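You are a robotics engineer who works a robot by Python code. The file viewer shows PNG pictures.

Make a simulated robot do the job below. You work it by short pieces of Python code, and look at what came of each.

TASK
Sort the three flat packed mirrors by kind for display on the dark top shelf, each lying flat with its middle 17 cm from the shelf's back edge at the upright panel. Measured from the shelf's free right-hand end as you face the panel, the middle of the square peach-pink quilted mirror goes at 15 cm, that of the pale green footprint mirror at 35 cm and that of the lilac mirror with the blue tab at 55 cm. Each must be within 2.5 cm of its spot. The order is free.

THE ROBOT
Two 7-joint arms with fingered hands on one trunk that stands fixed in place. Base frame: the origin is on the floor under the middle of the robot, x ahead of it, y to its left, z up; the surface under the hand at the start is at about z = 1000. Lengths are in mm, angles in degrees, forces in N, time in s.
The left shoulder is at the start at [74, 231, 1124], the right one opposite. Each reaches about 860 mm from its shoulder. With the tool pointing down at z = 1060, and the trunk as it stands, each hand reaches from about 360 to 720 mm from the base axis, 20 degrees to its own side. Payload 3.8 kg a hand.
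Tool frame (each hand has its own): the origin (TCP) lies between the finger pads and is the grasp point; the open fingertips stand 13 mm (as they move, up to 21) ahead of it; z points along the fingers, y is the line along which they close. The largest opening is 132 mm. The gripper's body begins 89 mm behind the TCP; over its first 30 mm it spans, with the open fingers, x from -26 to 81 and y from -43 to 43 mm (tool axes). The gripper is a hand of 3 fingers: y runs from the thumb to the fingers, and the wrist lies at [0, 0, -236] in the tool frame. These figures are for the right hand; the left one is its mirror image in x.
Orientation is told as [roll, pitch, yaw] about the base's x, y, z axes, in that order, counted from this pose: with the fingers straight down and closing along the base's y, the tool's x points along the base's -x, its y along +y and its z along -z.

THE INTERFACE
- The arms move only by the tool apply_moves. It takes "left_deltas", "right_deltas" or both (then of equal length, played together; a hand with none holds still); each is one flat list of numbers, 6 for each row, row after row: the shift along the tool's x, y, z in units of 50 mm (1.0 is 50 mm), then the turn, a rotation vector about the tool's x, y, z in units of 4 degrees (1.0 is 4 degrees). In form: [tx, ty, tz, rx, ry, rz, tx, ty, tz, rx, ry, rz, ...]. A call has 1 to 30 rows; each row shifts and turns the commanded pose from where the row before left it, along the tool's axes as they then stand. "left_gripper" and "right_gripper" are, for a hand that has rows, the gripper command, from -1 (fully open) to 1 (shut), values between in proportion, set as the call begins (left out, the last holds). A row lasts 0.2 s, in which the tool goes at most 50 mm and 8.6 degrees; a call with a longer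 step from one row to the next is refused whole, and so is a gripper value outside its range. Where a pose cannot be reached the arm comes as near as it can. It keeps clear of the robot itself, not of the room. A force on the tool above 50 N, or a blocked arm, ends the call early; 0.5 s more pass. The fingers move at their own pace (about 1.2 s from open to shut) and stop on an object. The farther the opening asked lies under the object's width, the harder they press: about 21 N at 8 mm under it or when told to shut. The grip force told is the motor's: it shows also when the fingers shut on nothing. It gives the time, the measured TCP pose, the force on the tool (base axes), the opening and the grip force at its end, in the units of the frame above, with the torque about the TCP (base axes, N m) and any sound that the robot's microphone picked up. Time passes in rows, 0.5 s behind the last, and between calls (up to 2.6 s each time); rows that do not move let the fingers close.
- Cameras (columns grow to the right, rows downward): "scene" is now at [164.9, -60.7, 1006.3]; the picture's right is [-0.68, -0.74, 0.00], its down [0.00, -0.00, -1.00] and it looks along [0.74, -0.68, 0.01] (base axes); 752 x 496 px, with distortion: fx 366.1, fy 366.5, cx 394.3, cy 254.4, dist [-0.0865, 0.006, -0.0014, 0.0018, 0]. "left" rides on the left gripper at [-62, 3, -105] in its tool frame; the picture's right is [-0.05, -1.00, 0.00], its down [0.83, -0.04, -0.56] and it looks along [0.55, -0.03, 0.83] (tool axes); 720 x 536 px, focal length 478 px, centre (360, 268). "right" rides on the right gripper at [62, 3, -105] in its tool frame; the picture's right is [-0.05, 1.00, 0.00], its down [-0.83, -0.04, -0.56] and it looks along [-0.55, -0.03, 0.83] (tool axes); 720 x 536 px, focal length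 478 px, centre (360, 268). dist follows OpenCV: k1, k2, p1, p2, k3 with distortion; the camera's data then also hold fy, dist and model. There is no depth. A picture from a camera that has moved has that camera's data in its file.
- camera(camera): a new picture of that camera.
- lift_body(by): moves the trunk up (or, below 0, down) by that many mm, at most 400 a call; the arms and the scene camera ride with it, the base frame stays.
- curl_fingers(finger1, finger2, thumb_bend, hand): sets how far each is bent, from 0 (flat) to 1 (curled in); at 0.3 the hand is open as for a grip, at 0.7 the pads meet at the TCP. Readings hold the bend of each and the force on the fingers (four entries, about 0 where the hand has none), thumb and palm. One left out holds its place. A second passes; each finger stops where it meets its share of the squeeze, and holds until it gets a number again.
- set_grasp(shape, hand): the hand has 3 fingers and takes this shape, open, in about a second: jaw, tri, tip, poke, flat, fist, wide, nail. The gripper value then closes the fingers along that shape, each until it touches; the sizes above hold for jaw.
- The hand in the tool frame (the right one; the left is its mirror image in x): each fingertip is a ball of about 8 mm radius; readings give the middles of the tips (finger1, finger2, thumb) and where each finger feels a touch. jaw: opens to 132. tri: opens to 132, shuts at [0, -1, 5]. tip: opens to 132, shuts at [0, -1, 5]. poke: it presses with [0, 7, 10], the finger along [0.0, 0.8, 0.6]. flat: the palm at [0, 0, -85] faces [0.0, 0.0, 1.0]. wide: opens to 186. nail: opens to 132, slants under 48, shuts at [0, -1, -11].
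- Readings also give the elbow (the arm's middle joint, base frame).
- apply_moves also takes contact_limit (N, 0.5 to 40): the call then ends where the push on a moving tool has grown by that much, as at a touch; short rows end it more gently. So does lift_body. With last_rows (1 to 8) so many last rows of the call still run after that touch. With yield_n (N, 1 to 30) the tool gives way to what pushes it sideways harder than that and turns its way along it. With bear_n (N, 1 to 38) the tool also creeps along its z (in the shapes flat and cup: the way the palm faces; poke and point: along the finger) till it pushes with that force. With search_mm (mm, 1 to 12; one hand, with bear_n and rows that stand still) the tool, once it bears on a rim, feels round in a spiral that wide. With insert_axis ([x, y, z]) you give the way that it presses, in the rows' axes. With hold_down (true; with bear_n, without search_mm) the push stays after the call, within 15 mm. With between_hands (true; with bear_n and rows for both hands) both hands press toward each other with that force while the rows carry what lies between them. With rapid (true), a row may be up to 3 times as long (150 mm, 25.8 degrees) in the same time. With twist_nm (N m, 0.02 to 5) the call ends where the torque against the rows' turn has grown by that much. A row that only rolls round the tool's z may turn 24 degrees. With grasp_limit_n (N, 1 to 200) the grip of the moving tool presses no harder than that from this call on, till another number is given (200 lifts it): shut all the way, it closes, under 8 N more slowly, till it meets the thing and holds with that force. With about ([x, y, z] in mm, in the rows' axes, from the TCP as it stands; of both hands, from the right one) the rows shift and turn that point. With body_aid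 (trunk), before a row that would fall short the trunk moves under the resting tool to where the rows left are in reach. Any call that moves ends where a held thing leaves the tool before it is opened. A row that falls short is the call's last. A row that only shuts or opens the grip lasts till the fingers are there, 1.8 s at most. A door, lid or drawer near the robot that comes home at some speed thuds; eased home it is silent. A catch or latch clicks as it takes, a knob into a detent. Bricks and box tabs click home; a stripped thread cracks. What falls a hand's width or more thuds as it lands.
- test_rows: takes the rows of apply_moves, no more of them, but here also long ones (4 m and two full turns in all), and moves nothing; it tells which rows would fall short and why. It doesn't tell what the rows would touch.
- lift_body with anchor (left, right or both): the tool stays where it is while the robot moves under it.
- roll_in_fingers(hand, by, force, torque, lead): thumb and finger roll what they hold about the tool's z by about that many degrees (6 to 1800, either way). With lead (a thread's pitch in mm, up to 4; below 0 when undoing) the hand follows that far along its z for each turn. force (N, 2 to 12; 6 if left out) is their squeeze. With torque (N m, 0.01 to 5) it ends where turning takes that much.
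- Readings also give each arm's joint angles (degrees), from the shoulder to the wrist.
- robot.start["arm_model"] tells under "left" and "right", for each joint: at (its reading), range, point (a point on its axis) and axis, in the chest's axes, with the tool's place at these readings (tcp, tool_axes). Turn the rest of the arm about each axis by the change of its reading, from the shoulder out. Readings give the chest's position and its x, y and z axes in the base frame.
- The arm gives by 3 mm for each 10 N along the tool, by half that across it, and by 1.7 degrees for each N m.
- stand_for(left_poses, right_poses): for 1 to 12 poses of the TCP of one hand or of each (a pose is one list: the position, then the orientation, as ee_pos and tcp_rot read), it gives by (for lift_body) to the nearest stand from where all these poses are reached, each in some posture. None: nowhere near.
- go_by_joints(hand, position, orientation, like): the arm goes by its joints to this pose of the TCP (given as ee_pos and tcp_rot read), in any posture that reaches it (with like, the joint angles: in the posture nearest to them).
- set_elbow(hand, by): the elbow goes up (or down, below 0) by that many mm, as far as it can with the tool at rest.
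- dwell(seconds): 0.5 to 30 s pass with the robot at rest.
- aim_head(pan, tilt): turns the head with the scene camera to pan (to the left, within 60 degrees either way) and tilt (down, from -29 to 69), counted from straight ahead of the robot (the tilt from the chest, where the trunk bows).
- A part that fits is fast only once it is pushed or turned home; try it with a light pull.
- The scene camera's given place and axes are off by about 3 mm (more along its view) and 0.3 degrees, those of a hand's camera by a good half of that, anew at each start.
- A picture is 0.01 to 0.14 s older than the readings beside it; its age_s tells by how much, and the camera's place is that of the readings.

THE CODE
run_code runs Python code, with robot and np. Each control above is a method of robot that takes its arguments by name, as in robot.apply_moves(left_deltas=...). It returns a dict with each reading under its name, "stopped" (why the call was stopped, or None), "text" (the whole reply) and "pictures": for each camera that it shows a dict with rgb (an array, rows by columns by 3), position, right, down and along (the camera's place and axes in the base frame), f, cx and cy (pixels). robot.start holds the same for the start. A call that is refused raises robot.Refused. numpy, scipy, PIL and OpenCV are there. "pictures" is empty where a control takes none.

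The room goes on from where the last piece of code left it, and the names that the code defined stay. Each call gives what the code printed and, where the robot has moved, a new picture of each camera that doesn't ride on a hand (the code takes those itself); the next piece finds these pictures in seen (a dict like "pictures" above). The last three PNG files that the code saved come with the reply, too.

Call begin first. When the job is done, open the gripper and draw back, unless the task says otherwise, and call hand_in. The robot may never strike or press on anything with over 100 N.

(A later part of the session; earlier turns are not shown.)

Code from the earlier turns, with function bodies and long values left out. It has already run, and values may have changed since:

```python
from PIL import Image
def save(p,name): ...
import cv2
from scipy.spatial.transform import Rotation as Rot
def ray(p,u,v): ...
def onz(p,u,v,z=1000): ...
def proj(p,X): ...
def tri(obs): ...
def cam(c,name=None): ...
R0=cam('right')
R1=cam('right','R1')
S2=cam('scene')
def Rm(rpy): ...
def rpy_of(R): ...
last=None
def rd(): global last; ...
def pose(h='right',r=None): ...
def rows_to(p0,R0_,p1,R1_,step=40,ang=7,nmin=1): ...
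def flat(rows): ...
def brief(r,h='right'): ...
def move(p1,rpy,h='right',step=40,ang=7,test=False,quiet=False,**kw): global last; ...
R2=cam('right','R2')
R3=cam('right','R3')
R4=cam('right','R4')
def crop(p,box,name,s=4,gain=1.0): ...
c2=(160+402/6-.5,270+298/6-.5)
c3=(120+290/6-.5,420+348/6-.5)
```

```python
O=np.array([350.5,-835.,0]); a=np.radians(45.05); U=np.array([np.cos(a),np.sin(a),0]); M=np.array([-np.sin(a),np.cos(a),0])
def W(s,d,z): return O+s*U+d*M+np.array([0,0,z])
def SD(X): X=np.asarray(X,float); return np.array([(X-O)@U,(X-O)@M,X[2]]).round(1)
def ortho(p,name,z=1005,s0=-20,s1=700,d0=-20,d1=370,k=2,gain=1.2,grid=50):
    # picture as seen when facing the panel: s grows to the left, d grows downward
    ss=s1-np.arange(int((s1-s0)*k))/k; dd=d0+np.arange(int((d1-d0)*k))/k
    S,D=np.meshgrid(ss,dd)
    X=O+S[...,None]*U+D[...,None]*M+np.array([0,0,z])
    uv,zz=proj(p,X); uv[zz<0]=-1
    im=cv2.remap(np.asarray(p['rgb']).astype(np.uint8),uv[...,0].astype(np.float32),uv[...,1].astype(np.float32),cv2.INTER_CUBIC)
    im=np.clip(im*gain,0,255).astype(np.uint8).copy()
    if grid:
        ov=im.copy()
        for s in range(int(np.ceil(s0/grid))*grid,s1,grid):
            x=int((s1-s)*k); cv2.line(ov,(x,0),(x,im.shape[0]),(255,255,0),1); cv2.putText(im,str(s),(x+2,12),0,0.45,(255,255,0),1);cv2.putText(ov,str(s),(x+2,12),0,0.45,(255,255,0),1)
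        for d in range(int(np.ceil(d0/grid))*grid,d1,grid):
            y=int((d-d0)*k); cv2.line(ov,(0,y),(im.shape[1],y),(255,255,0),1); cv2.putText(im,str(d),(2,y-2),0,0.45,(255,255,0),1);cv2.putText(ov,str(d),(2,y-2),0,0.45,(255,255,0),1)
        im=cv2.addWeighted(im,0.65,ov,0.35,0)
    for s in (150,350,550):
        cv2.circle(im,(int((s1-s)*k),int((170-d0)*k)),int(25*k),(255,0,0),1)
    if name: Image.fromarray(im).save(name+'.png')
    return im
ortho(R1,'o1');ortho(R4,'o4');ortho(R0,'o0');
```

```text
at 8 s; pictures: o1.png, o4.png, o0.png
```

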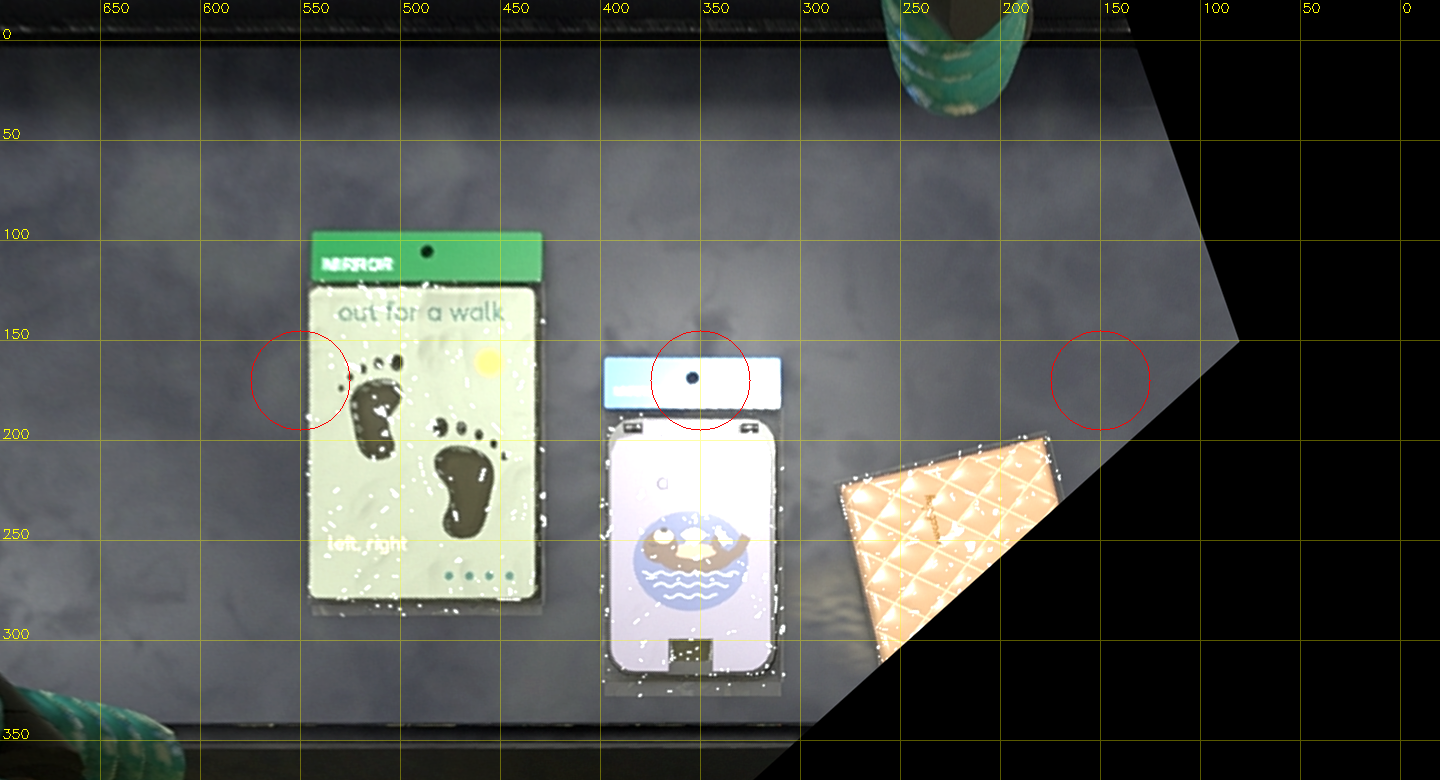

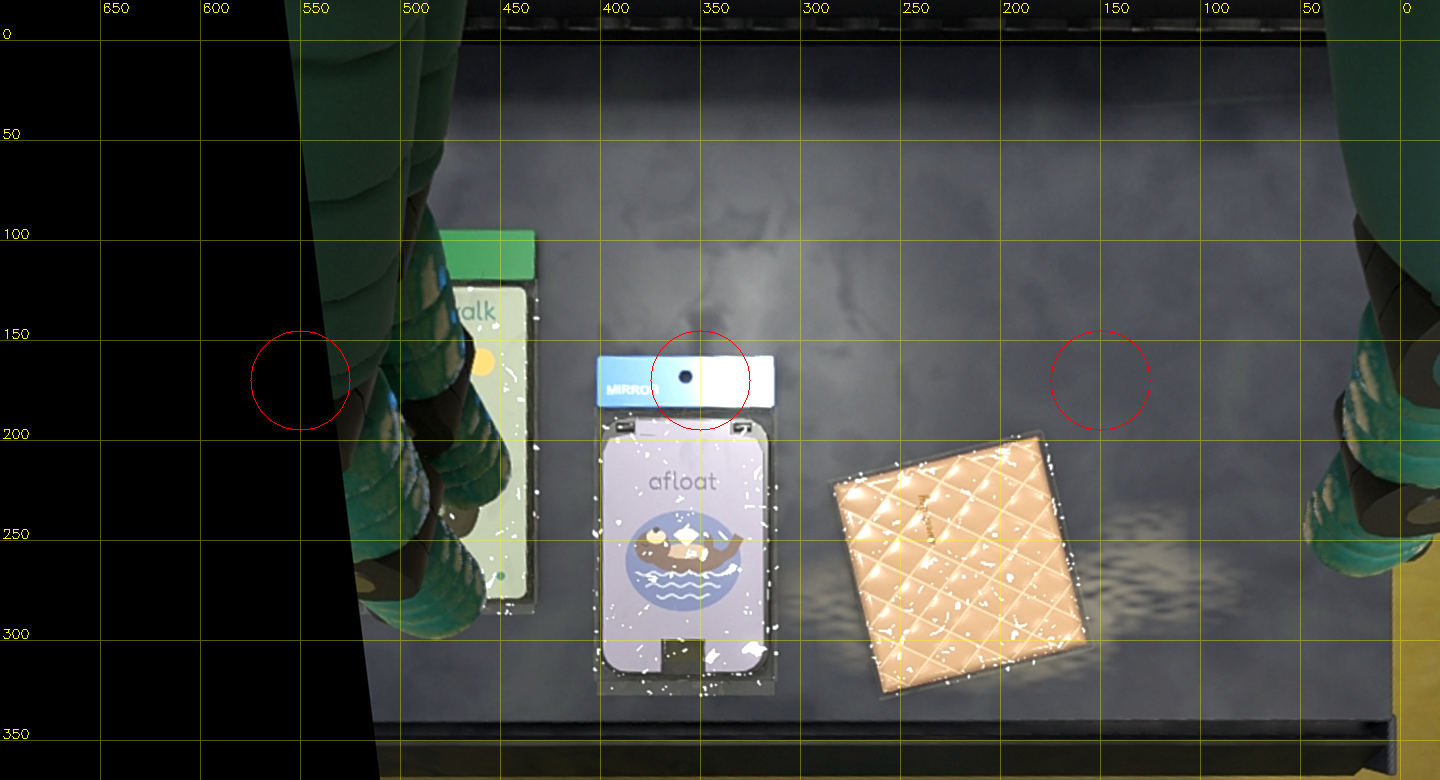

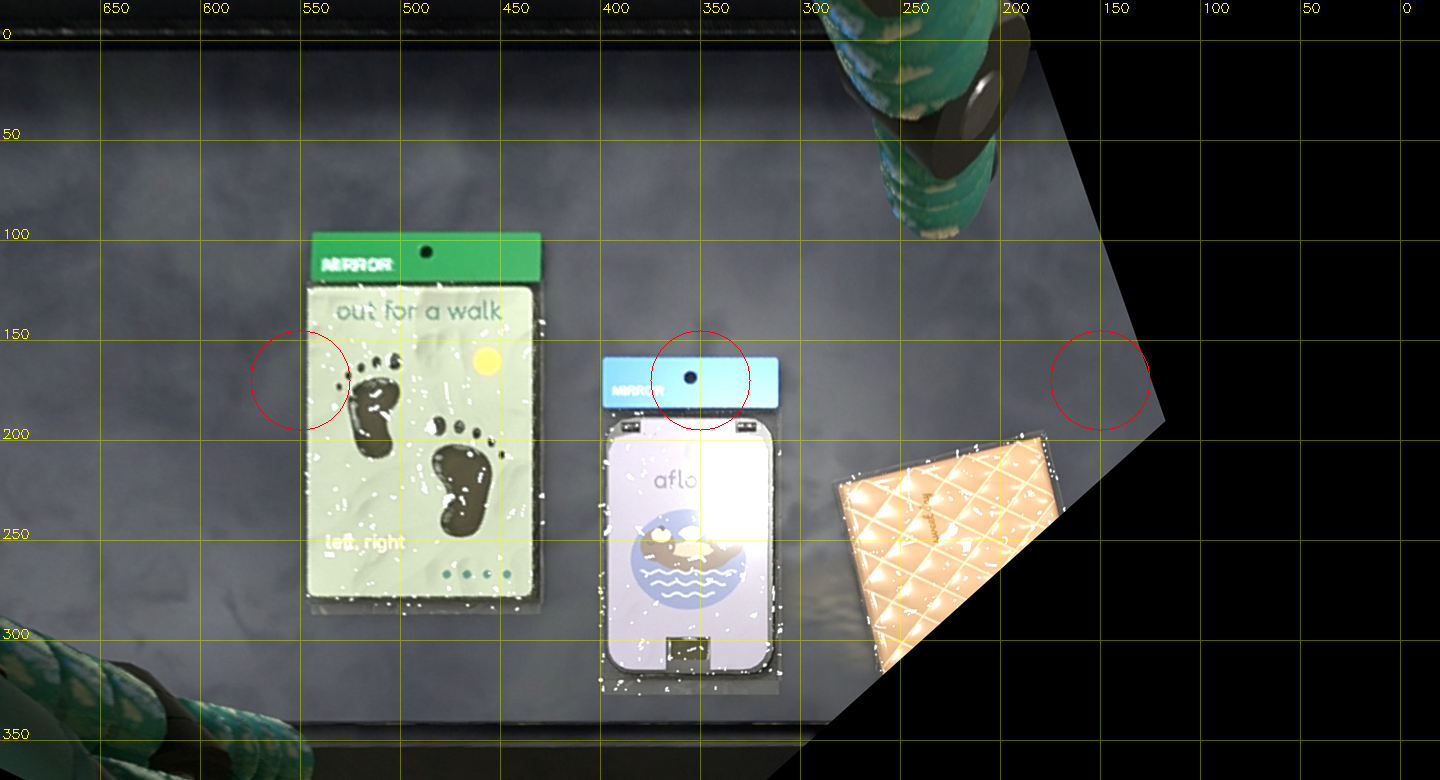

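```python
def sf(s,d,z,rpy,h='right'):
    r=robot.stand_for(**{h+'_poses':[list(map(float,W(s,d,z)))+list(rpy)]}); return r['text']
for s,d in ((220,262),(150,170),(356,253),(488,201),(350,175),(550,175),(550,190),(640,250),(620,280)):
    print((s,d),W(s,d,1015).round(0),[sf(s,d,1015,[0,p,-45]) for p in (0,-5,-10)],sf(s,d,1015,[0,0,135]),'L',sf(s,d,1015,[0,0,-45],'left'),sf(s,d,1015,[0,0,135],'left'))
```

```text
(220, 262) [ 321. -494. 1015.] ['by: 0.0', 'by: 0.0', 'by: 0.0'] by: 0.0 L by: None by: None
(150, 170) [ 336. -609. 1015.] ['by: 0.0', 'by: 0.0', 'by: 0.0'] by: 0.0 L by: None by: None
(356, 253) [ 423. -404. 1015.] ['by: 0.0', 'by: 0.0', 'by: 0.0'] by: 0.0 L by: None by: None
(488, 201) [ 553. -348. 1015.] ['by: -100.0', 'by: -100.0', 'by: -100.0'] by: -100.0 L by: None by: None
(350, 175) [ 474. -464. 1015.] ['by: -100.0', 'by: -100.0', 'by: 0.0'] by: -100.0 L by: None by: None
(550, 175) [ 615. -322. 1015.] ['by: None', 'by: -100.0', 'by: -100.0'] by: None L by: None by: None
(550, 190) [ 605. -312. 1015.] ['by: -100.0', 'by: -100.0', 'by: -100.0'] by: -100.0 L by: None by: None
(640, 250) [ 626. -205. 1015.] ['by: None', 'by: -100.0', 'by: -100.0'] by: None L by: None by: None
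(620, 280) [ 590. -198. 1015.] ['by: -100.0', 'by: -100.0', 'by: -100.0'] by: -100.0 L by: None by: None
at 8 s; pictures: scene
```

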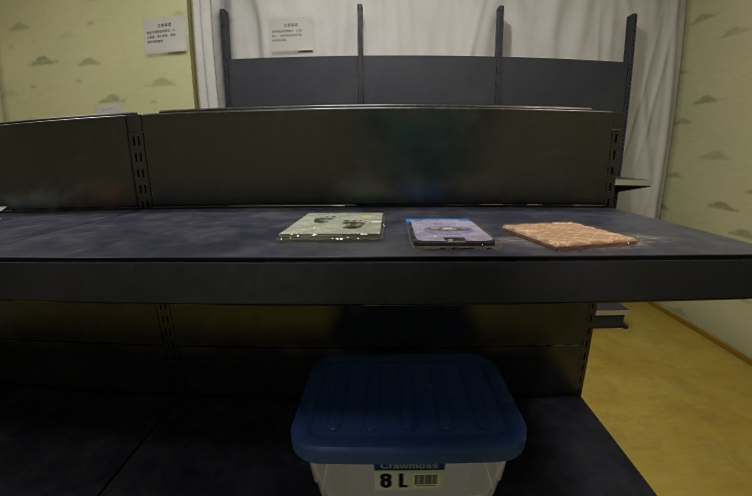

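```python
AM=robot.start['arm_model']
def fk(q,h='right',r=None):
    r=r or last
    m=AM[h]; R=np.eye(3); t=np.zeros(3); pts=[]
    for i in range(7):
        p=np.array(m['point'][i]); ax=np.array(m['axis'][i]); ax=ax/np.linalg.norm(ax)
        pts.append(R@p+t)
        Ri=Rot.from_rotvec(ax*np.radians(q[i]-m['at'][i])).as_matrix()
        t=R@(p-Ri@p)+t; R=R@Ri
    C=np.array(r['chest axes']).T; c=np.array(r['chest position'])
    return c+C@(R@np.array(m['tcp'])+t), C@R@np.array(m['tool_axes']).T, [c+C@p for p in pts]
p,R,pts=fk(last['right_joint angles']); print(p,rpy_of(R),last['right_ee_pos'],last['right_tcp_rot']); print(np.round(pts))
move(W(280,260,1200),[0,0,-45],test=True)
move(W(280,260,1200),[0,0,-45])
last=robot.lift_body(by=-90,anchor='right'); print(last['text'])
```

```text
[ 328.17939131 -465.26635679 1267.08838869] [  0.08355838  20.11988646 -44.89933922] [328.7, -466.1, 1267.0] [0.0, 20.1, -45.0]
[[ 4.000e+00 -1.730e+02  1.177e+03]
 [-1.000e+00 -2.420e+02  1.178e+03]
 [ 2.500e+01 -2.950e+02  1.255e+03]
 [ 1.130e+02 -4.180e+02  1.425e+03]
 [ 1.950e+02 -4.610e+02  1.463e+03]
 [ 3.860e+02 -5.230e+02  1.489e+03]
 [ 3.720e+02 -5.100e+02  1.437e+03]]
every row is in reach
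right fingertips at the last pose, as now bent (base frame): [[410.0, -390.0, 1196.0], [427.0, -407.0, 1196.0], [313.0, -504.0, 1197.0]]
stop: None | pos [365.7, -450.9, 1202.6] rot [0.0, -0.2, -45.0] F [-0.3, -0.4, -0.2] w 131.9 gf 0.0 
   joints [-0.6, 137.7, 9.5, 86.9, -42.9, 90.3, 139.8] elbow [63.9, -453.2, 1414.7] chest [-16.4, 0.0, 1182.3]
clock: 12.2
left_ee_pos: [303.9, -6.8, 1257.6]
left_tcp_rot: [-0.1, -0.2, 0.1]
left_contact_force: [-0.6, 0.5, 0.0]
left_moment: [0.02, 0.02, -0.02]
left_width: 132.1
left_gripper_force: 0.0
left_shape: jaw
left_bend: [0.3, 0.3, 0.3]
left_finger forces: [0.0, 0.1, 0.0, 0.0, 0.0, 0.0]
left_fingertips: [[-12.0, 74.4, 4.8], [12.7, 73.8, 4.8], [-0.5, -75.1, 4.2]]
left_joint angles: [158.1, 42.2, -63.3, 83.5, -44.1, 115.1, 3.7]
left_elbow: [298.5, 256.2, 1347.0]
right_ee_pos: [364.5, -452.5, 1203.0]
right_tcp_rot: [0.3, -0.4, -45.0]
right_contact_force: [-0.7, 0.3, 0.4]
right_moment: [0.01, -0.01, 0.01]
right_width: 131.9
right_gripper_force: 0.1
right_shape: jaw
right_bend: [0.3, 0.3, 0.3]
right_finger forces: [0.0, 0.0, 0.0, 0.0, 0.1, 0.0]
right_fingertips: [[11.9, 74.0, 5.6], [-11.1, 73.7, 5.2], [0.4, -74.9, 3.7]]
right_joint angles: [38.2, 136.4, 5.0, 80.9, -46.3, 111.2, 142.6]
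right_elbow: [95.1, -465.8, 1310.7]
trunk travel left (down, up): [-390.0, 92.0]
chest position: [37.0, 0.3, 1090.2]
chest axes: [[0.9055, 0.0, -0.4244], [0.0, 1.0, 0.0], [0.4244, 0.0, 0.9055]]
head pan, tilt: [-45.9, 15.0]
at 12 s; pictures: scene
```

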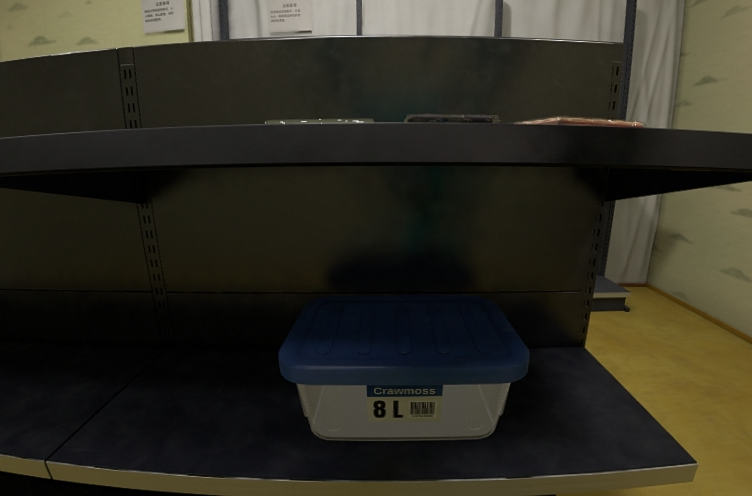

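```python
S0=robot.start['pictures']['scene']
crop(S0,(285,240,490,280),'a',7,2.5); crop(S0,(480,240,685,280),'b',7,2.5)
from scipy.optimize import least_squares
def ik(P,rpy,q0,h='right',r=None):
    Rt=Rm(rpy); rg=np.array(AM[h]['range'])
    def f(q):
        p,R,_=fk(q,h,r); return np.r_[p-P,Rot.from_matrix(R.T@Rt).as_rotvec()*300,(q-q0)*0.005]
    q0=np.clip(np.array(q0,float),rg[:,0]+.1,rg[:,1]-.1)
    s=least_squares(f,q0,bounds=(rg[:,0],rg[:,1])); return s.x.round(0),np.linalg.norm(s.fun[:6]).round(1)
q0=last['right_joint angles']
for s,d,z in ((220,262,1015),(150,170,1015),(356,253,1015),(488,201,1015),(350,175,1015),(550,175,1015),(550,175,1050),(550,190,1015),(640,250,1015),(620,260,1015),(620,260,1060)):
    print((s,d,z),ik(W(s,d,z),[0,0,-45],q0))
for u,v,d in ((350,255,280),(350,263,280),(470,254,317),(470,263,317),(580,255,325),(580,263,325)):
    o,dr=ray(S0,u,v); t=(d-SD(o)[1])/(dr@M); print(u,v,SD(o+t*dr))
```

```text
(220, 262, 1015) (array([ 57., 144., -44., 113., -47.,  74., 133.]), np.float64(0.0))
(150, 170, 1015) (array([ 51., 137., -48.,  89., -47.,  79., 115.]), np.float64(0.0))
(356, 253, 1015) (array([ 20., 130.,   6., 103., -52.,  81., 155.]), np.float64(0.0))
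(488, 201, 1015) (array([-26., 147.,  46.,  70., -49.,  84., 151.]), np.float64(0.0))
(350, 175, 1015) (array([  2., 136.,  11.,  83., -46.,  80., 139.]), np.float64(0.0))
(550, 175, 1015) (array([-53., 147.,  90.,  62., -73.,  94., 157.]), np.float64(31.7))
(550, 175, 1050) (array([-49., 147.,  90.,  60., -72.,  97., 156.]), np.float64(37.0))
(550, 190, 1015) (array([-52., 147.,  90.,  64., -72.,  94., 159.]), np.float64(26.4))
(640, 250, 1015) (array([-50., 147.,  90.,  77., -70.,  85., 172.]), np.float64(77.1))
(620, 260, 1015) (array([-49., 147.,  89.,  78., -69.,  87., 172.]), np.float64(60.3))
(620, 260, 1060) (array([-45., 147.,  90.,  76., -68.,  92., 172.]), np.float64(65.7))
350 255 [ 482.3  280.  1008.1]
350 263 [482.3 280.  999.3]
470 254 [ 357.7  317.  1008.9]
470 263 [ 357.7  317.  1000. ]
580 255 [ 252.4  325.  1007.7]
580 263 [ 252.4  325.  1000. ]
at 12 s; pictures: a.png, b.png
```

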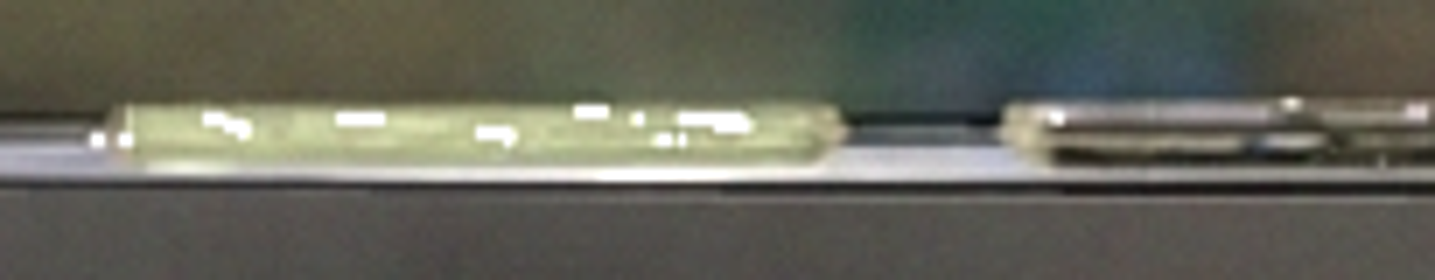

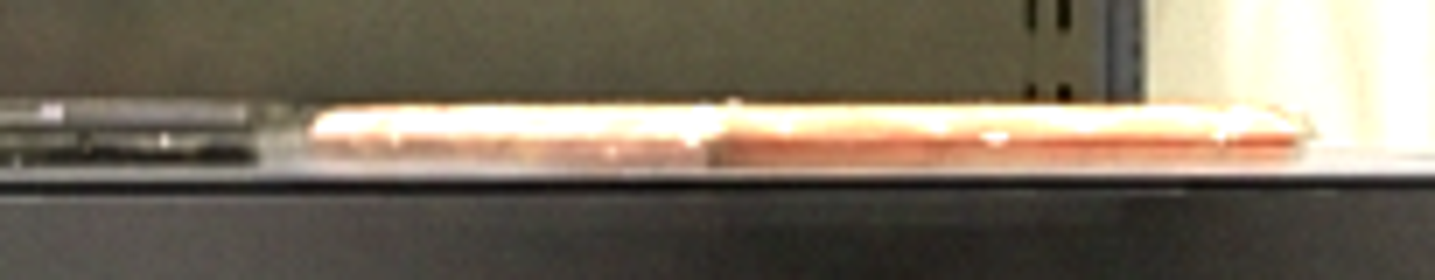

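```python
rng=np.random.default_rng(0); rg=np.array(AM['right']['range'])
def ikall(P,rpy,n=14,h='right'):
    out=[]
    for i in range(n):
        q,e=ik(P,rpy,rng.uniform(rg[:,0],rg[:,1]),h)
        if e<1:
            pts=fk(q,h)[2]; out.append((min(np.min(q-rg[:,0]),np.min(rg[:,1]-q)),q,pts[3].round(0)))
    out.sort(key=lambda x:-x[0]); return out
for s,d,z in ((150,170,1015),(356,253,1015),(550,175,1015),(620,260,1015)):
    print((s,d,z))
    for o in ikall(W(s,d,z),[0,0,-45],20)[:7]: print('   ',o)
```

```text
(150, 170, 1015)
    (np.float64(23.0), array([ 135.,   39.,   96.,   91., -113.,  -92., -147.]), array([ 369., -313., 1232.]))
    (np.float64(19.0), array([ 87., 128., -64.,  90., 115., -93., -55.]), array([  47., -529., 1226.]))
    (np.float64(15.0), array([112., 125., -81.,  91., -74., 100., 127.]), array([  53., -543., 1192.]))
    (np.float64(7.0), array([ 43., 140., -47.,  89., 139., -75., -68.]), array([  74., -473., 1306.]))
    (np.float64(4.0), array([-26.,  95.,  71.,  86., -83., 111., 131.]), array([  63., -561., 1142.]))
    (np.float64(1.0), array([ 169.,   49.,  118.,   90., -152.,  -64., -121.]), array([ 259., -340., 1358.]))
    (np.float64(0.0), array([-14.,  93.,  64.,  86., -86., 115., 132.]), array([  68., -563., 1122.]))
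(356, 253, 1015)
    (np.float64(17.0), array([-46., 116.,  87., 101., 110., -98., -15.]), array([ 158., -525., 1199.]))
    (np.float64(16.0), array([136.,   3.,  96., 109.,  71.,  99.,  50.]), array([ 371., -117., 1195.]))
    (np.float64(14.0), array([ 104.,  105.,  -60.,  109.,  110., -101.,  -13.]), array([ 163., -535., 1187.]))
    (np.float64(10.0), array([ 160.,   11.,  121.,  109., -127.,  -74., -117.]), array([ 310., -134., 1316.]))
    (np.float64(10.0), array([ 21., 137.,  -1., 103., 134., -75., -30.]), array([ 135., -462., 1306.]))
    (np.float64(9.0), array([ -3., 118.,  40., 102., -64.,  93., 163.]), array([ 149., -519., 1222.]))
    (np.float64(8.0), array([-24., 116.,  64., 101., -67.,  96., 164.]), array([ 152., -524., 1208.]))
(550, 175, 1015)
    (np.float64(25.0), array([ 137.,   66., -110.,   63.,  119.,  -90.,  -25.]), array([ 327., -398., 1237.]))
    (np.float64(9.0), array([115.,  66., -67.,  63., -86., 106., 160.]), array([ 343., -417., 1166.]))
    (np.float64(7.0), array([128.,   7.,  92.,  63.,  89., 108.,  91.]), array([ 390., -148., 1159.]))
    (np.float64(3.0), array([125.,   7.,  85.,  63.,  95., 112.,  91.]), array([ 394., -151., 1145.]))
    (np.float64(0.0), array([122.,   8.,  80.,  63., 100., 115.,  92.]), array([ 397., -160., 1132.]))
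    (np.float64(0.0), array([ 153.,   57., -147.,   62.,  -35.,   78.,  144.]), array([ 318., -352., 1293.]))
    (np.float64(0.0), array([122.,   8.,  80.,  63., 100., 115.,  92.]), array([ 397., -160., 1132.]))
(620, 260, 1015)
    (np.float64(20.0), array([145.,  -3., 119.,  70.,  70.,  94., 102.]), array([ 342.,  -76., 1218.]))
    (np.float64(12.0), array([ 152.,   52., -135.,   69.,  -40.,   77.,  160.]), array([ 330., -321., 1295.]))
    (np.float64(7.0), array([133.,  -7.,  96.,  70.,  87., 108.,  99.]), array([ 358.,  -71., 1160.]))
    (np.float64(0.0), array([132.,  60., -94.,  70., -68.,  93., 172.]), array([ 350., -371., 1223.]))
    (np.float64(0.0), array([ 109.,   53.,  -48.,   69.,   84., -115.,   -5.]), array([ 378., -366., 1129.]))
    (np.float64(0.0), array([ 109.,   53.,  -48.,   69.,   84., -115.,   -5.]), array([ 378., -366., 1129.]))
    (np.float64(0.0), array([126.,  -7.,  82.,  70.,  97., 115.,  99.]), array([ 366.,  -78., 1129.]))
at 12 s; pictures: none, as the robot has not moved
```

```python
def grip(g,h='right',n=1,**kw):
    global last
    last=robot.apply_moves(**{h+'_deltas':[0.]*6*n,h+'_gripper':g},**kw); return last
for g in (-0.9,-0.8,-0.7,-0.6,-0.5,-0.4,-0.3,-0.2,-1):
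    r=grip(g); print(g,r['right_width'],r['right_fingertips'],r['right_bend'])
def route(pts,h='right',step=50,ang=8):
    p0,R0_=pose(h); rows=[]
    for P,rpy in pts:
        rows+=rows_to(p0,R0_,np.array(P,float),Rm(rpy),step,ang); p0,R0_=np.array(P,float),Rm(rpy)
    return rows
def test(pts,h='right',step=100):
    t=robot.test_rows(**{h+'_deltas':flat(route(pts,h,step,20))}); print(t['text'])
Y=[0,0,-45]
test([(W(356,253,1050),Y),(W(356,253,1018),Y),(W(356,253,1050),Y),(W(630,250,1050),Y),(W(630,250,1018),Y)])
test([(W(356,253,1050),Y),(W(550,175,1050),Y),(W(550,175,1018),Y)])
test([(W(220,262,1050),[0,0,-58.6]),(W(220,262,1018),[0,0,-58.6]),(W(150,170,1030),Y),(W(150,170,1018),Y)])
```

```text
-0.9 125.2 [[11.1, 70.6, 4.9], [-12.5, 71.8, 4.6], [0.1, -72.4, 3.9]] [0.32, 0.32, 0.32]
-0.8 117.8 [[12.3, 66.6, 5.7], [-12.6, 66.4, 5.3], [0.0, -68.2, 5.3]] [0.35, 0.35, 0.35]
-0.7 110.6 [[11.5, 63.8, 5.4], [-12.0, 62.1, 6.1], [-0.2, -64.0, 4.9]] [0.36, 0.36, 0.37]
-0.6 103.2 [[11.5, 59.5, 6.2], [-12.3, 58.8, 6.3], [0.4, -59.6, 3.5]] [0.39, 0.39, 0.39]
-0.5 98.0 [[12.3, 56.5, 5.4], [-12.0, 56.5, 5.2], [0.2, -56.7, 3.2]] [0.4, 0.4, 0.4]
-0.4 91.5 [[12.7, 53.9, 5.4], [-12.0, 53.9, 4.6], [-0.6, -55.0, 4.4]] [0.42, 0.42, 0.42]
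-0.3 84.7 [[10.9, 50.7, 5.4], [-12.1, 49.5, 4.7], [-0.5, -49.8, 5.0]] [0.45, 0.45, 0.44]
-0.2 78.3 [[11.4, 47.3, 5.3], [-12.6, 47.5, 5.4], [-0.9, -48.2, 4.0]] [0.46, 0.46, 0.47]
-1 130.1 [[12.5, 73.2, 5.2], [-12.4, 72.9, 4.4], [0.1, -75.1, 5.0]] [0.3, 0.3, 0.31]
right hand would fall short: row 6, 7, 8 (row 6: joint 2 at its end (1 is at the shoulder); short by 9.0 mm and 0.0 degrees; another posture of the arm reaches the last pose; with body_aid the robot looks for a place from which the rows are in reach)
right fingertips at the last pose, as now bent (base frame): [[662.0, -152.0, 1013.0], [679.0, -169.0, 1013.0], [565.0, -266.0, 1014.0]]
right hand would fall short: row 5, 6 (row 5: joint 2 at its end (1 is at the shoulder); short by 51.0 mm and 0.0 degrees; another posture of the arm reaches the last pose; with body_aid the robot looks for a place from which the rows are in reach)
right fingertips at the last pose, as now bent (base frame): [[659.0, -261.0, 1013.0], [676.0, -278.0, 1013.0], [562.0, -375.0, 1014.0]]
every row is in reach
right fingertips at the last pose, as now bent (base frame): [[380.0, -548.0, 1013.0], [397.0, -565.0, 1013.0], [283.0, -662.0, 1014.0]]
at 22 s; pictures: scene
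```

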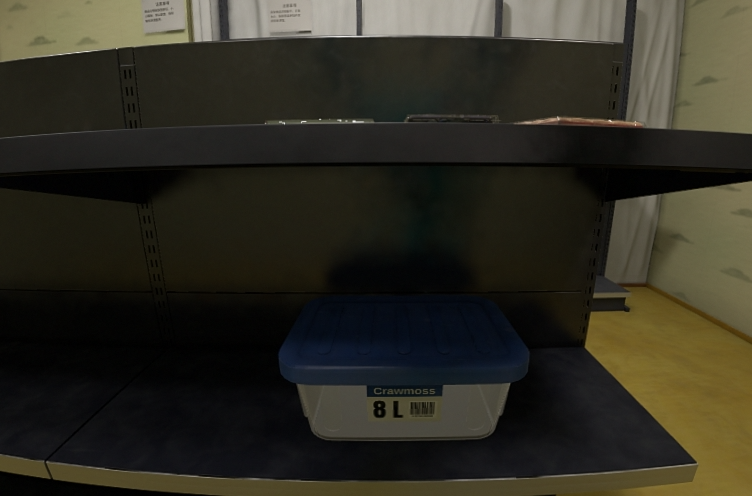

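```python
last=robot.lift_body(by=25,anchor='right'); brief(last)
last=robot.aim_head(pan=-44,tilt=0)
move(W(220,262,1100),[0,0,-31.4],right_gripper=-0.93)
R5=cam('right','R5'); ortho(R5,'o5',z=1007,s0=50,s1=450,d0=100,d1=370,k=3);
```

```text
stop: None | pos [366.0, -451.2, 1199.7] rot [0.2, -0.2, -45.0] F [0.3, 0.4, -1.3] w 130.4 gf 0.1 
   joints [33.8, 134.2, 4.1, 85.3, -47.2, 106.6, 143.9] elbow [85.5, -475.4, 1331.5] chest [28.8, 1.0, 1115.9]
stop: None | pos [320.0, -496.9, 1101.1] rot [0.1, -0.1, -31.2] F [0.5, 0.0, -0.1] w 125.6 gf 0.0 
   joints [67.7, 133.9, -38.8, 105.4, -53.5, 94.2, 126.9] elbow [21.8, -502.9, 1297.9] chest [28.0, -0.0, 1117.5]
at 25 s; pictures: scene, R5.png, o5.png
```

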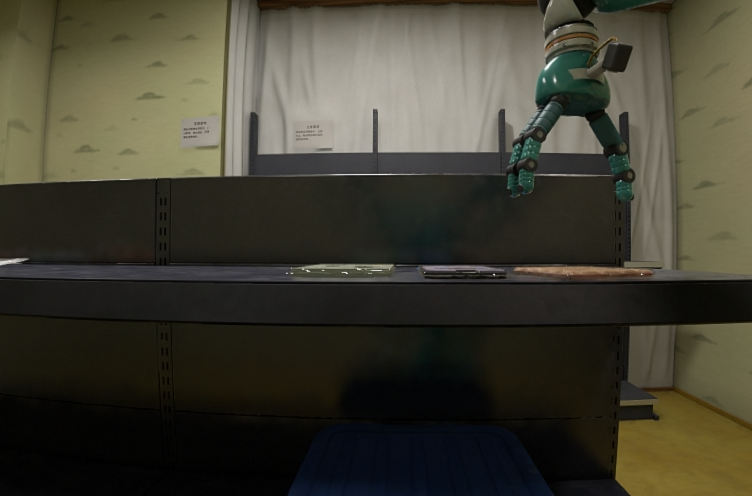

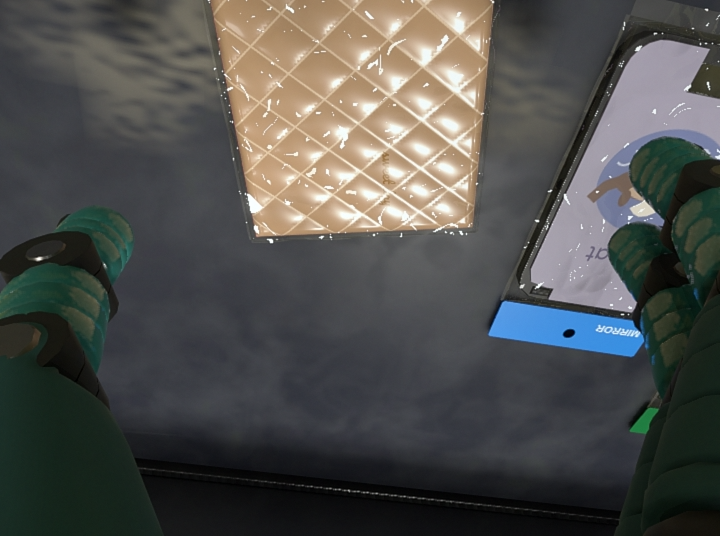

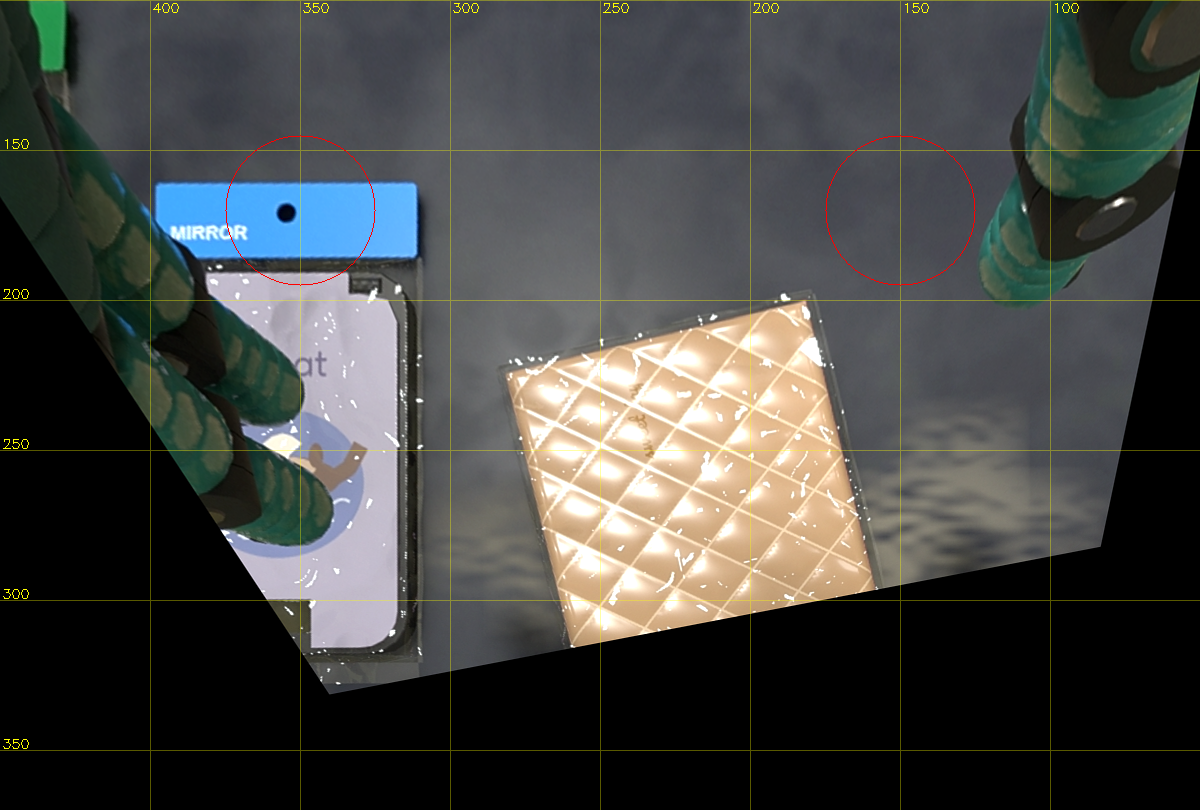

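```python
def st(h='right'):
    p,R=pose(h); print('SD',SD(p),'rot',last[h+'_tcp_rot'],'F',last[h+'_contact_force'],'M',last[h+'_moment'],'w',last[h+'_width'],'gf',last[h+'_gripper_force'],'ff',last[h+'_finger forces'],'stop',last['stopped'],'q',last[h+'_joint angles'])
move(W(218.5,262,1032),[0,0,-31.4],step=20,quiet=True); st()
move(W(218.5,262,1030),[0,0,-31.4],step=20,quiet=True); st()
R6=cam('right','R6')
def sc(name='sc',box=None,s=4,gain=1.8):
    p=cam('scene'); 
    if box is None:
        uv=proj(p,pose()[0])[0]; box=(int(uv[0]-150),int(uv[1]-80),int(uv[0]+150),int(uv[1]+50))
    crop(p,box,name,s,gain); return p
sc();
```

```text
SD [ 221.   264.4 1032.5] rot [0.0, 0.2, -31.8] F [0.7, -0.5, 0.7] M [-0.01, 0.0, 0.01] w 125.6 gf 0.1 ff [0.1, 0.0, 0.0, 0.1, 0.1, 0.0] stop None q [66.3, 134.6, -48.0, 113.5, -56.2, 81.4, 128.3]
SD [ 217.3  261.6 1030.1] rot [0.1, 0.1, -31.3] F [-0.4, 0.4, 0.0] M [-0.06, -0.03, -0.02] w 125.6 gf 0.0 ff [0.0, 0.0, 0.0, 0.0, 0.1, 0.1] stop None q [66.3, 134.5, -48.7, 113.2, -56.4, 81.0, 127.1]
at 27 s; pictures: scene, R6.png, sc.png
```

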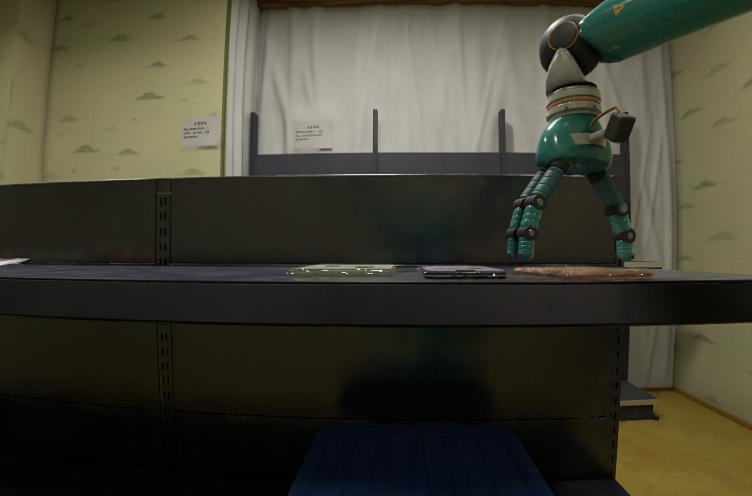

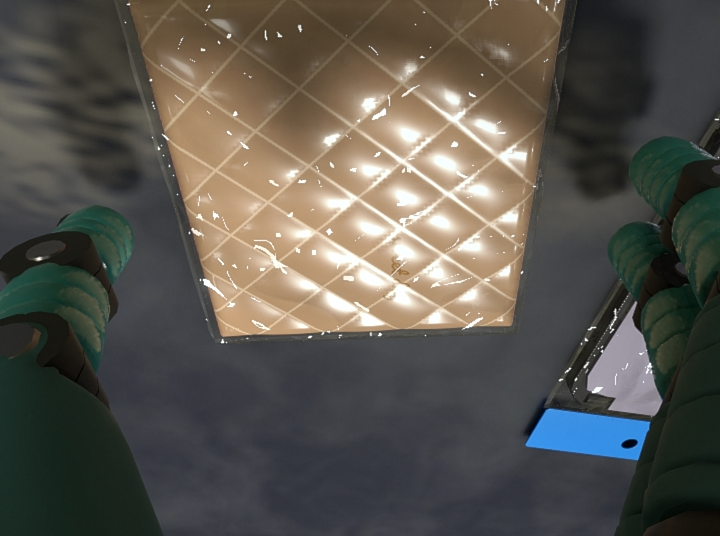

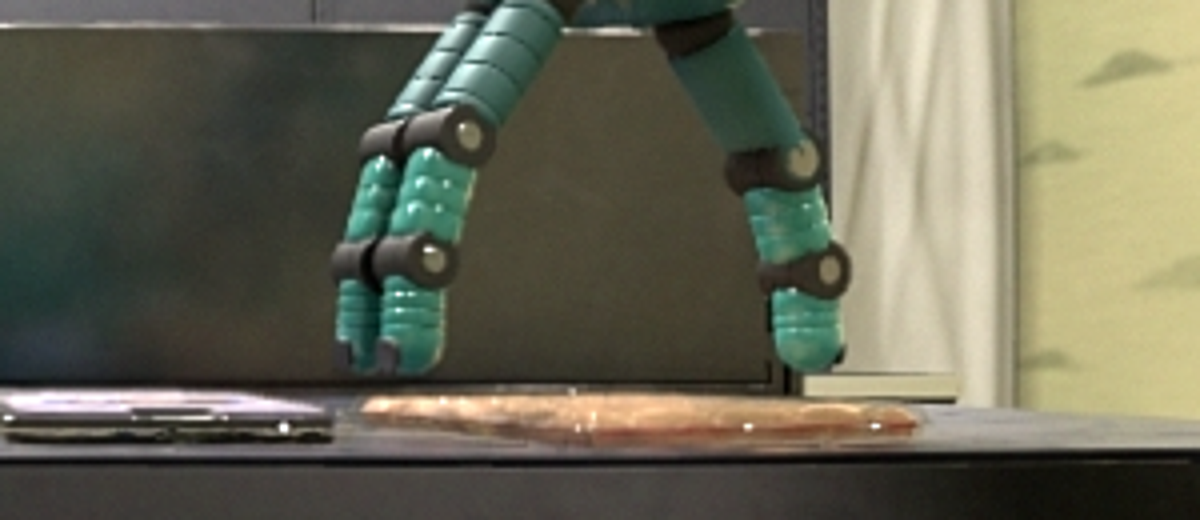

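```python
def down(mm,lim=3,step=2,h='right',**kw):
    global last
    n=int(np.ceil(mm/step)); p,R=pose(h); d=R.T@np.array([0,0,-mm/n])/50
    last=robot.apply_moves(**{h+'_deltas':flat([list(d)+[0,0,0]]*n)},contact_limit=lim,**kw); st(h); return last
def up(mm,step=5,h='right',**kw):
    global last
    n=int(np.ceil(abs(mm)/step)); p,R=pose(h); d=R.T@np.array([0,0,mm/n])/50
    last=robot.apply_moves(**{h+'_deltas':flat([list(d)+[0,0,0]]*n)},**kw); st(h); return last
down(22,3,1.5); print(last['text'])
sc(); R7=cam('right','R7')
```

```text
SD [ 219.1  260.6 1012. ] rot [0.2, 0.1, -31.3] F [0.2, 0.7, 2.9] M [-0.03, 0.01, 0.0] w 128.6 gf 0.0 ff [0.6, 0.7, 0.0, 0.0, 1.1, 0.1] stop stopped in row 15 (right hand): the force on the tool changed by as much as was asked; the commanded pose now lies on the row's line, as far along as the tool got q [65.5, 134.3, -50.7, 114.7, -57.4, 77.7, 127.3]
clock: 30.3
left_ee_pos: [305.0, -6.8, 1281.5]
left_tcp_rot: [-0.1, -0.1, 0.1]
left_contact_force: [-0.4, -0.1, 0.6]
left_moment: [0.02, 0.04, 0.02]
left_width: 132.1
left_gripper_force: 0.1
left_shape: jaw
left_bend: [0.3, 0.3, 0.3]
left_finger forces: [0.0, 0.0, 0.0, 0.1, 0.0, 0.1]
left_fingertips: [[-12.0, 74.4, 4.8], [12.7, 73.8, 4.8], [-0.5, -75.1, 4.2]]
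left_joint angles: [153.5, 41.8, -62.8, 83.0, -45.2, 115.0, 2.4]
left_elbow: [295.4, 254.5, 1371.4]
right_ee_pos: [320.9, -495.8, 1012.0]
right_tcp_rot: [0.2, 0.1, -31.3]
right_contact_force: [0.2, 0.7, 2.9]
right_moment: [-0.03, 0.01, 0.0]
right_width: 128.6
right_gripper_force: 0.0
right_shape: jaw
right_bend: [0.31, 0.31, 0.31]
right_finger forces: [0.6, 0.7, 0.0, 0.0, 1.1, 0.1]
right_fingertips: [[11.4, 71.8, 6.1], [-12.3, 71.8, 6.1], [0.0, -73.0, 3.4]]
right_touch: [[12.6, 71.7, 12.9], [-12.1, 72.5, 12.7], [0.6, -73.1, 12.2]]
right_joint angles: [65.5, 134.3, -50.7, 114.7, -57.4, 77.7, 127.3]
right_elbow: [23.3, -504.1, 1296.0]
right joints allow a turn about the tool's z of: [50.0, -300.0]
trunk travel left (down, up): [-415.0, 67.0]
chest position: [27.6, 0.1, 1117.5]
chest axes: [[0.9293, -0.0001, -0.3693], [0.0, 1.0, -0.0002], [0.3693, 0.0002, 0.9293]]
head pan, tilt: [-44.1, 0.1]
stopped in row 15 (right hand): the force on the tool changed by as much as was asked; the commanded pose now lies on the row's line, as far along as the tool got
at 30 s; pictures: scene, sc.png, R7.png
```

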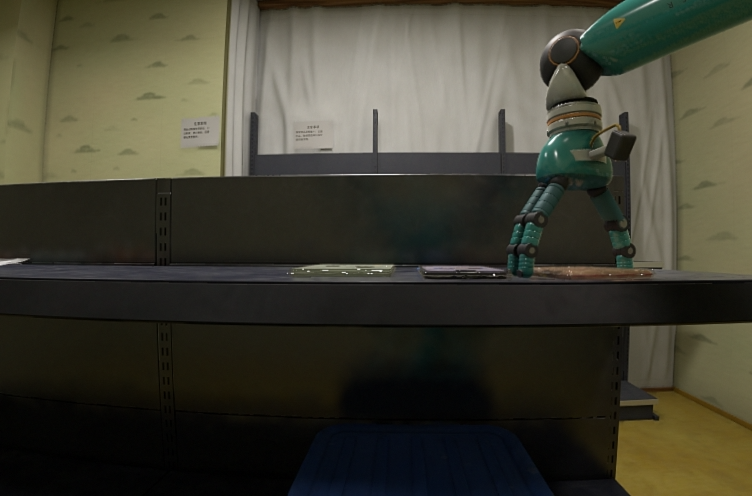

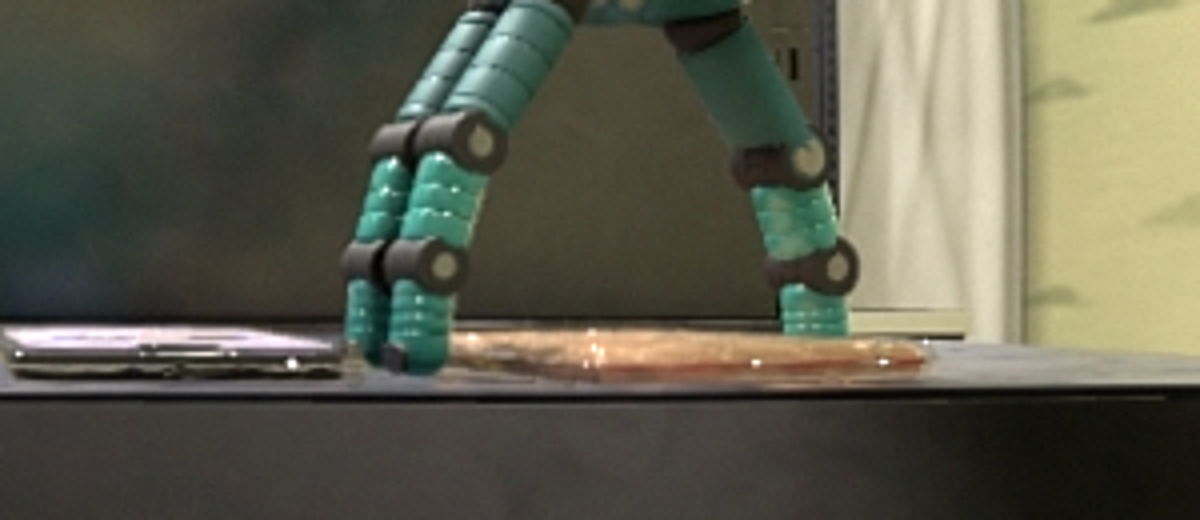

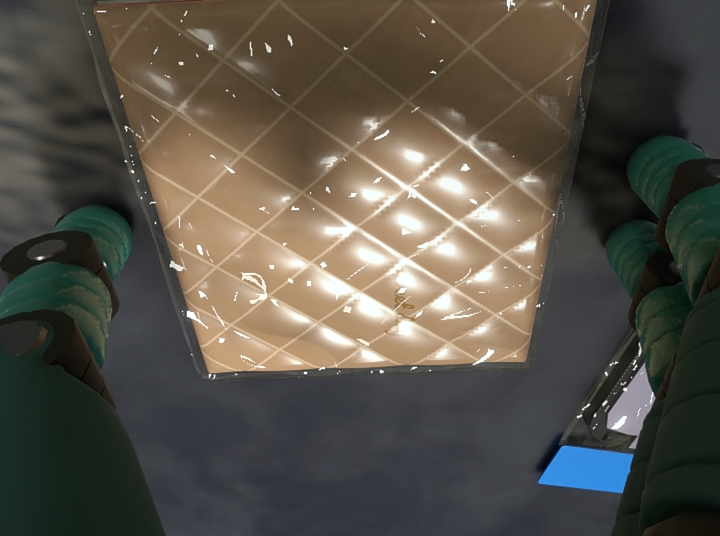

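```python
grip(0.0,n=6,grasp_limit_n=8); st(); print(last['right_fingertips'],last.get('right_touch'))
rd(); st()
sc(); R8=cam('right','R8')
```

```text
SD [ 219.5  261.2 1014.5] rot [0.2, 0.1, -31.4] F [1.3, 0.9, 4.3] M [0.17, -0.1, 0.01] w 100.9 gf 7.5 ff [5.1, 5.1, 0.1, 0.0, 7.0, 0.0] stop None q [65.5, 134.3, -50.6, 114.6, -57.3, 77.8, 127.3]
[[12.3, 56.8, 5.2], [-12.3, 57.0, 5.3], [-0.8, -62.1, 5.0]] [[10.2, 55.8, 8.6], [-12.1, 54.5, 7.8], [0.0, -55.9, 5.5]]
SD [ 219.8  261.4 1014.3] rot [0.3, 0.1, -31.4] F [0.1, 0.0, 4.9] M [0.15, -0.1, 0.0] w 100.0 gf 8.1 ff [5.0, 5.2, 0.1, 0.0, 7.7, 0.0] stop None q [65.6, 134.3, -50.7, 114.6, -57.1, 77.7, 127.2]
at 32 s; pictures: scene, sc.png, R8.png
```

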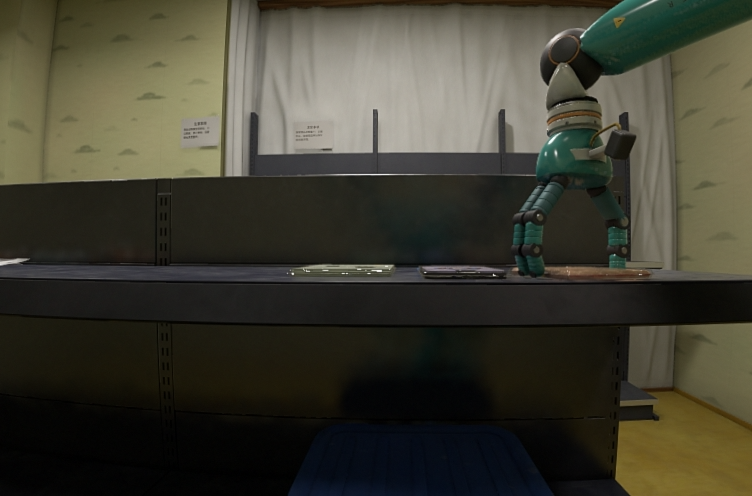

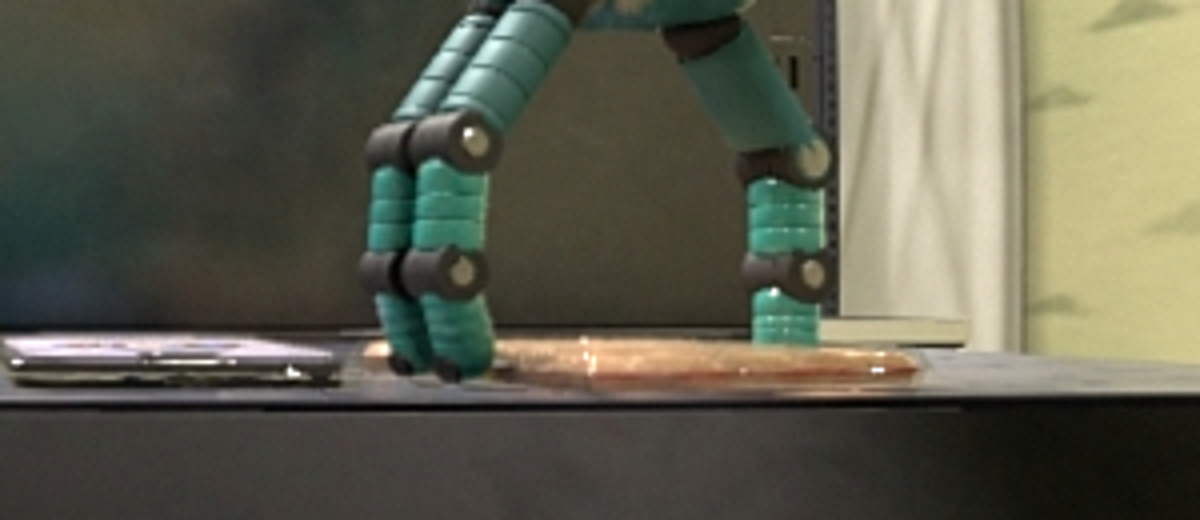

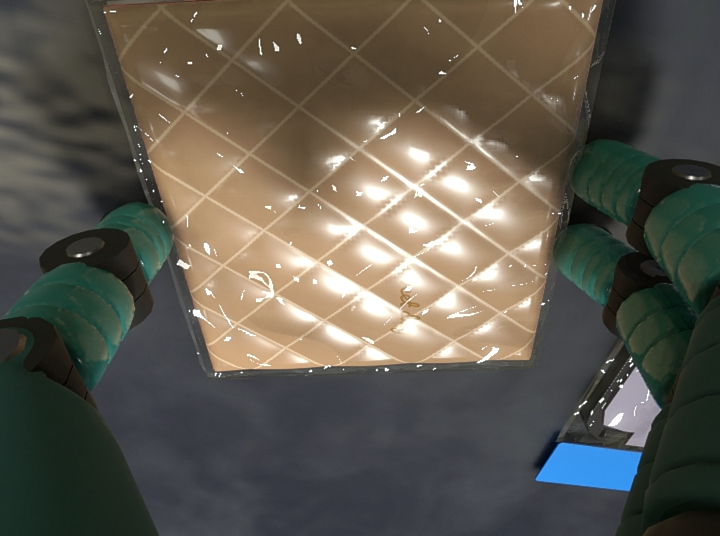

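```python
up(10,2); print(last['right_fingertips'],last.get('right_touch'))
rd(); st()
sc(); R9=cam('right','R9')
```

```text
SD [ 218.1  260.8 1023.3] rot [-0.1, 0.1, -31.3] F [0.7, 0.6, 1.0] M [-0.04, 0.03, -0.02] w 92.4 gf 7.7 ff [0.4, 0.2, 0.0, 0.1, 0.5, 0.1] stop None q [65.5, 134.5, -49.2, 113.8, -56.7, 79.6, 127.2]
[[12.1, 48.7, 6.2], [-12.3, 48.7, 5.6], [-0.7, -54.3, 6.3]] [None, [-12.0, 51.2, 14.3], [0.0, -54.3, 14.4]]
SD [ 218.2  260.7 1023. ] rot [0.0, 0.1, -31.3] F [0.2, 0.1, 0.1] M [0.05, -0.03, 0.0] w 83.0 gf 7.9 ff [1.0, 1.2, 0.0, 0.1, 2.1, 0.0] stop None q [65.5, 134.5, -49.2, 113.8, -56.7, 79.5, 127.2]
at 34 s; pictures: scene, sc.png, R9.png
```

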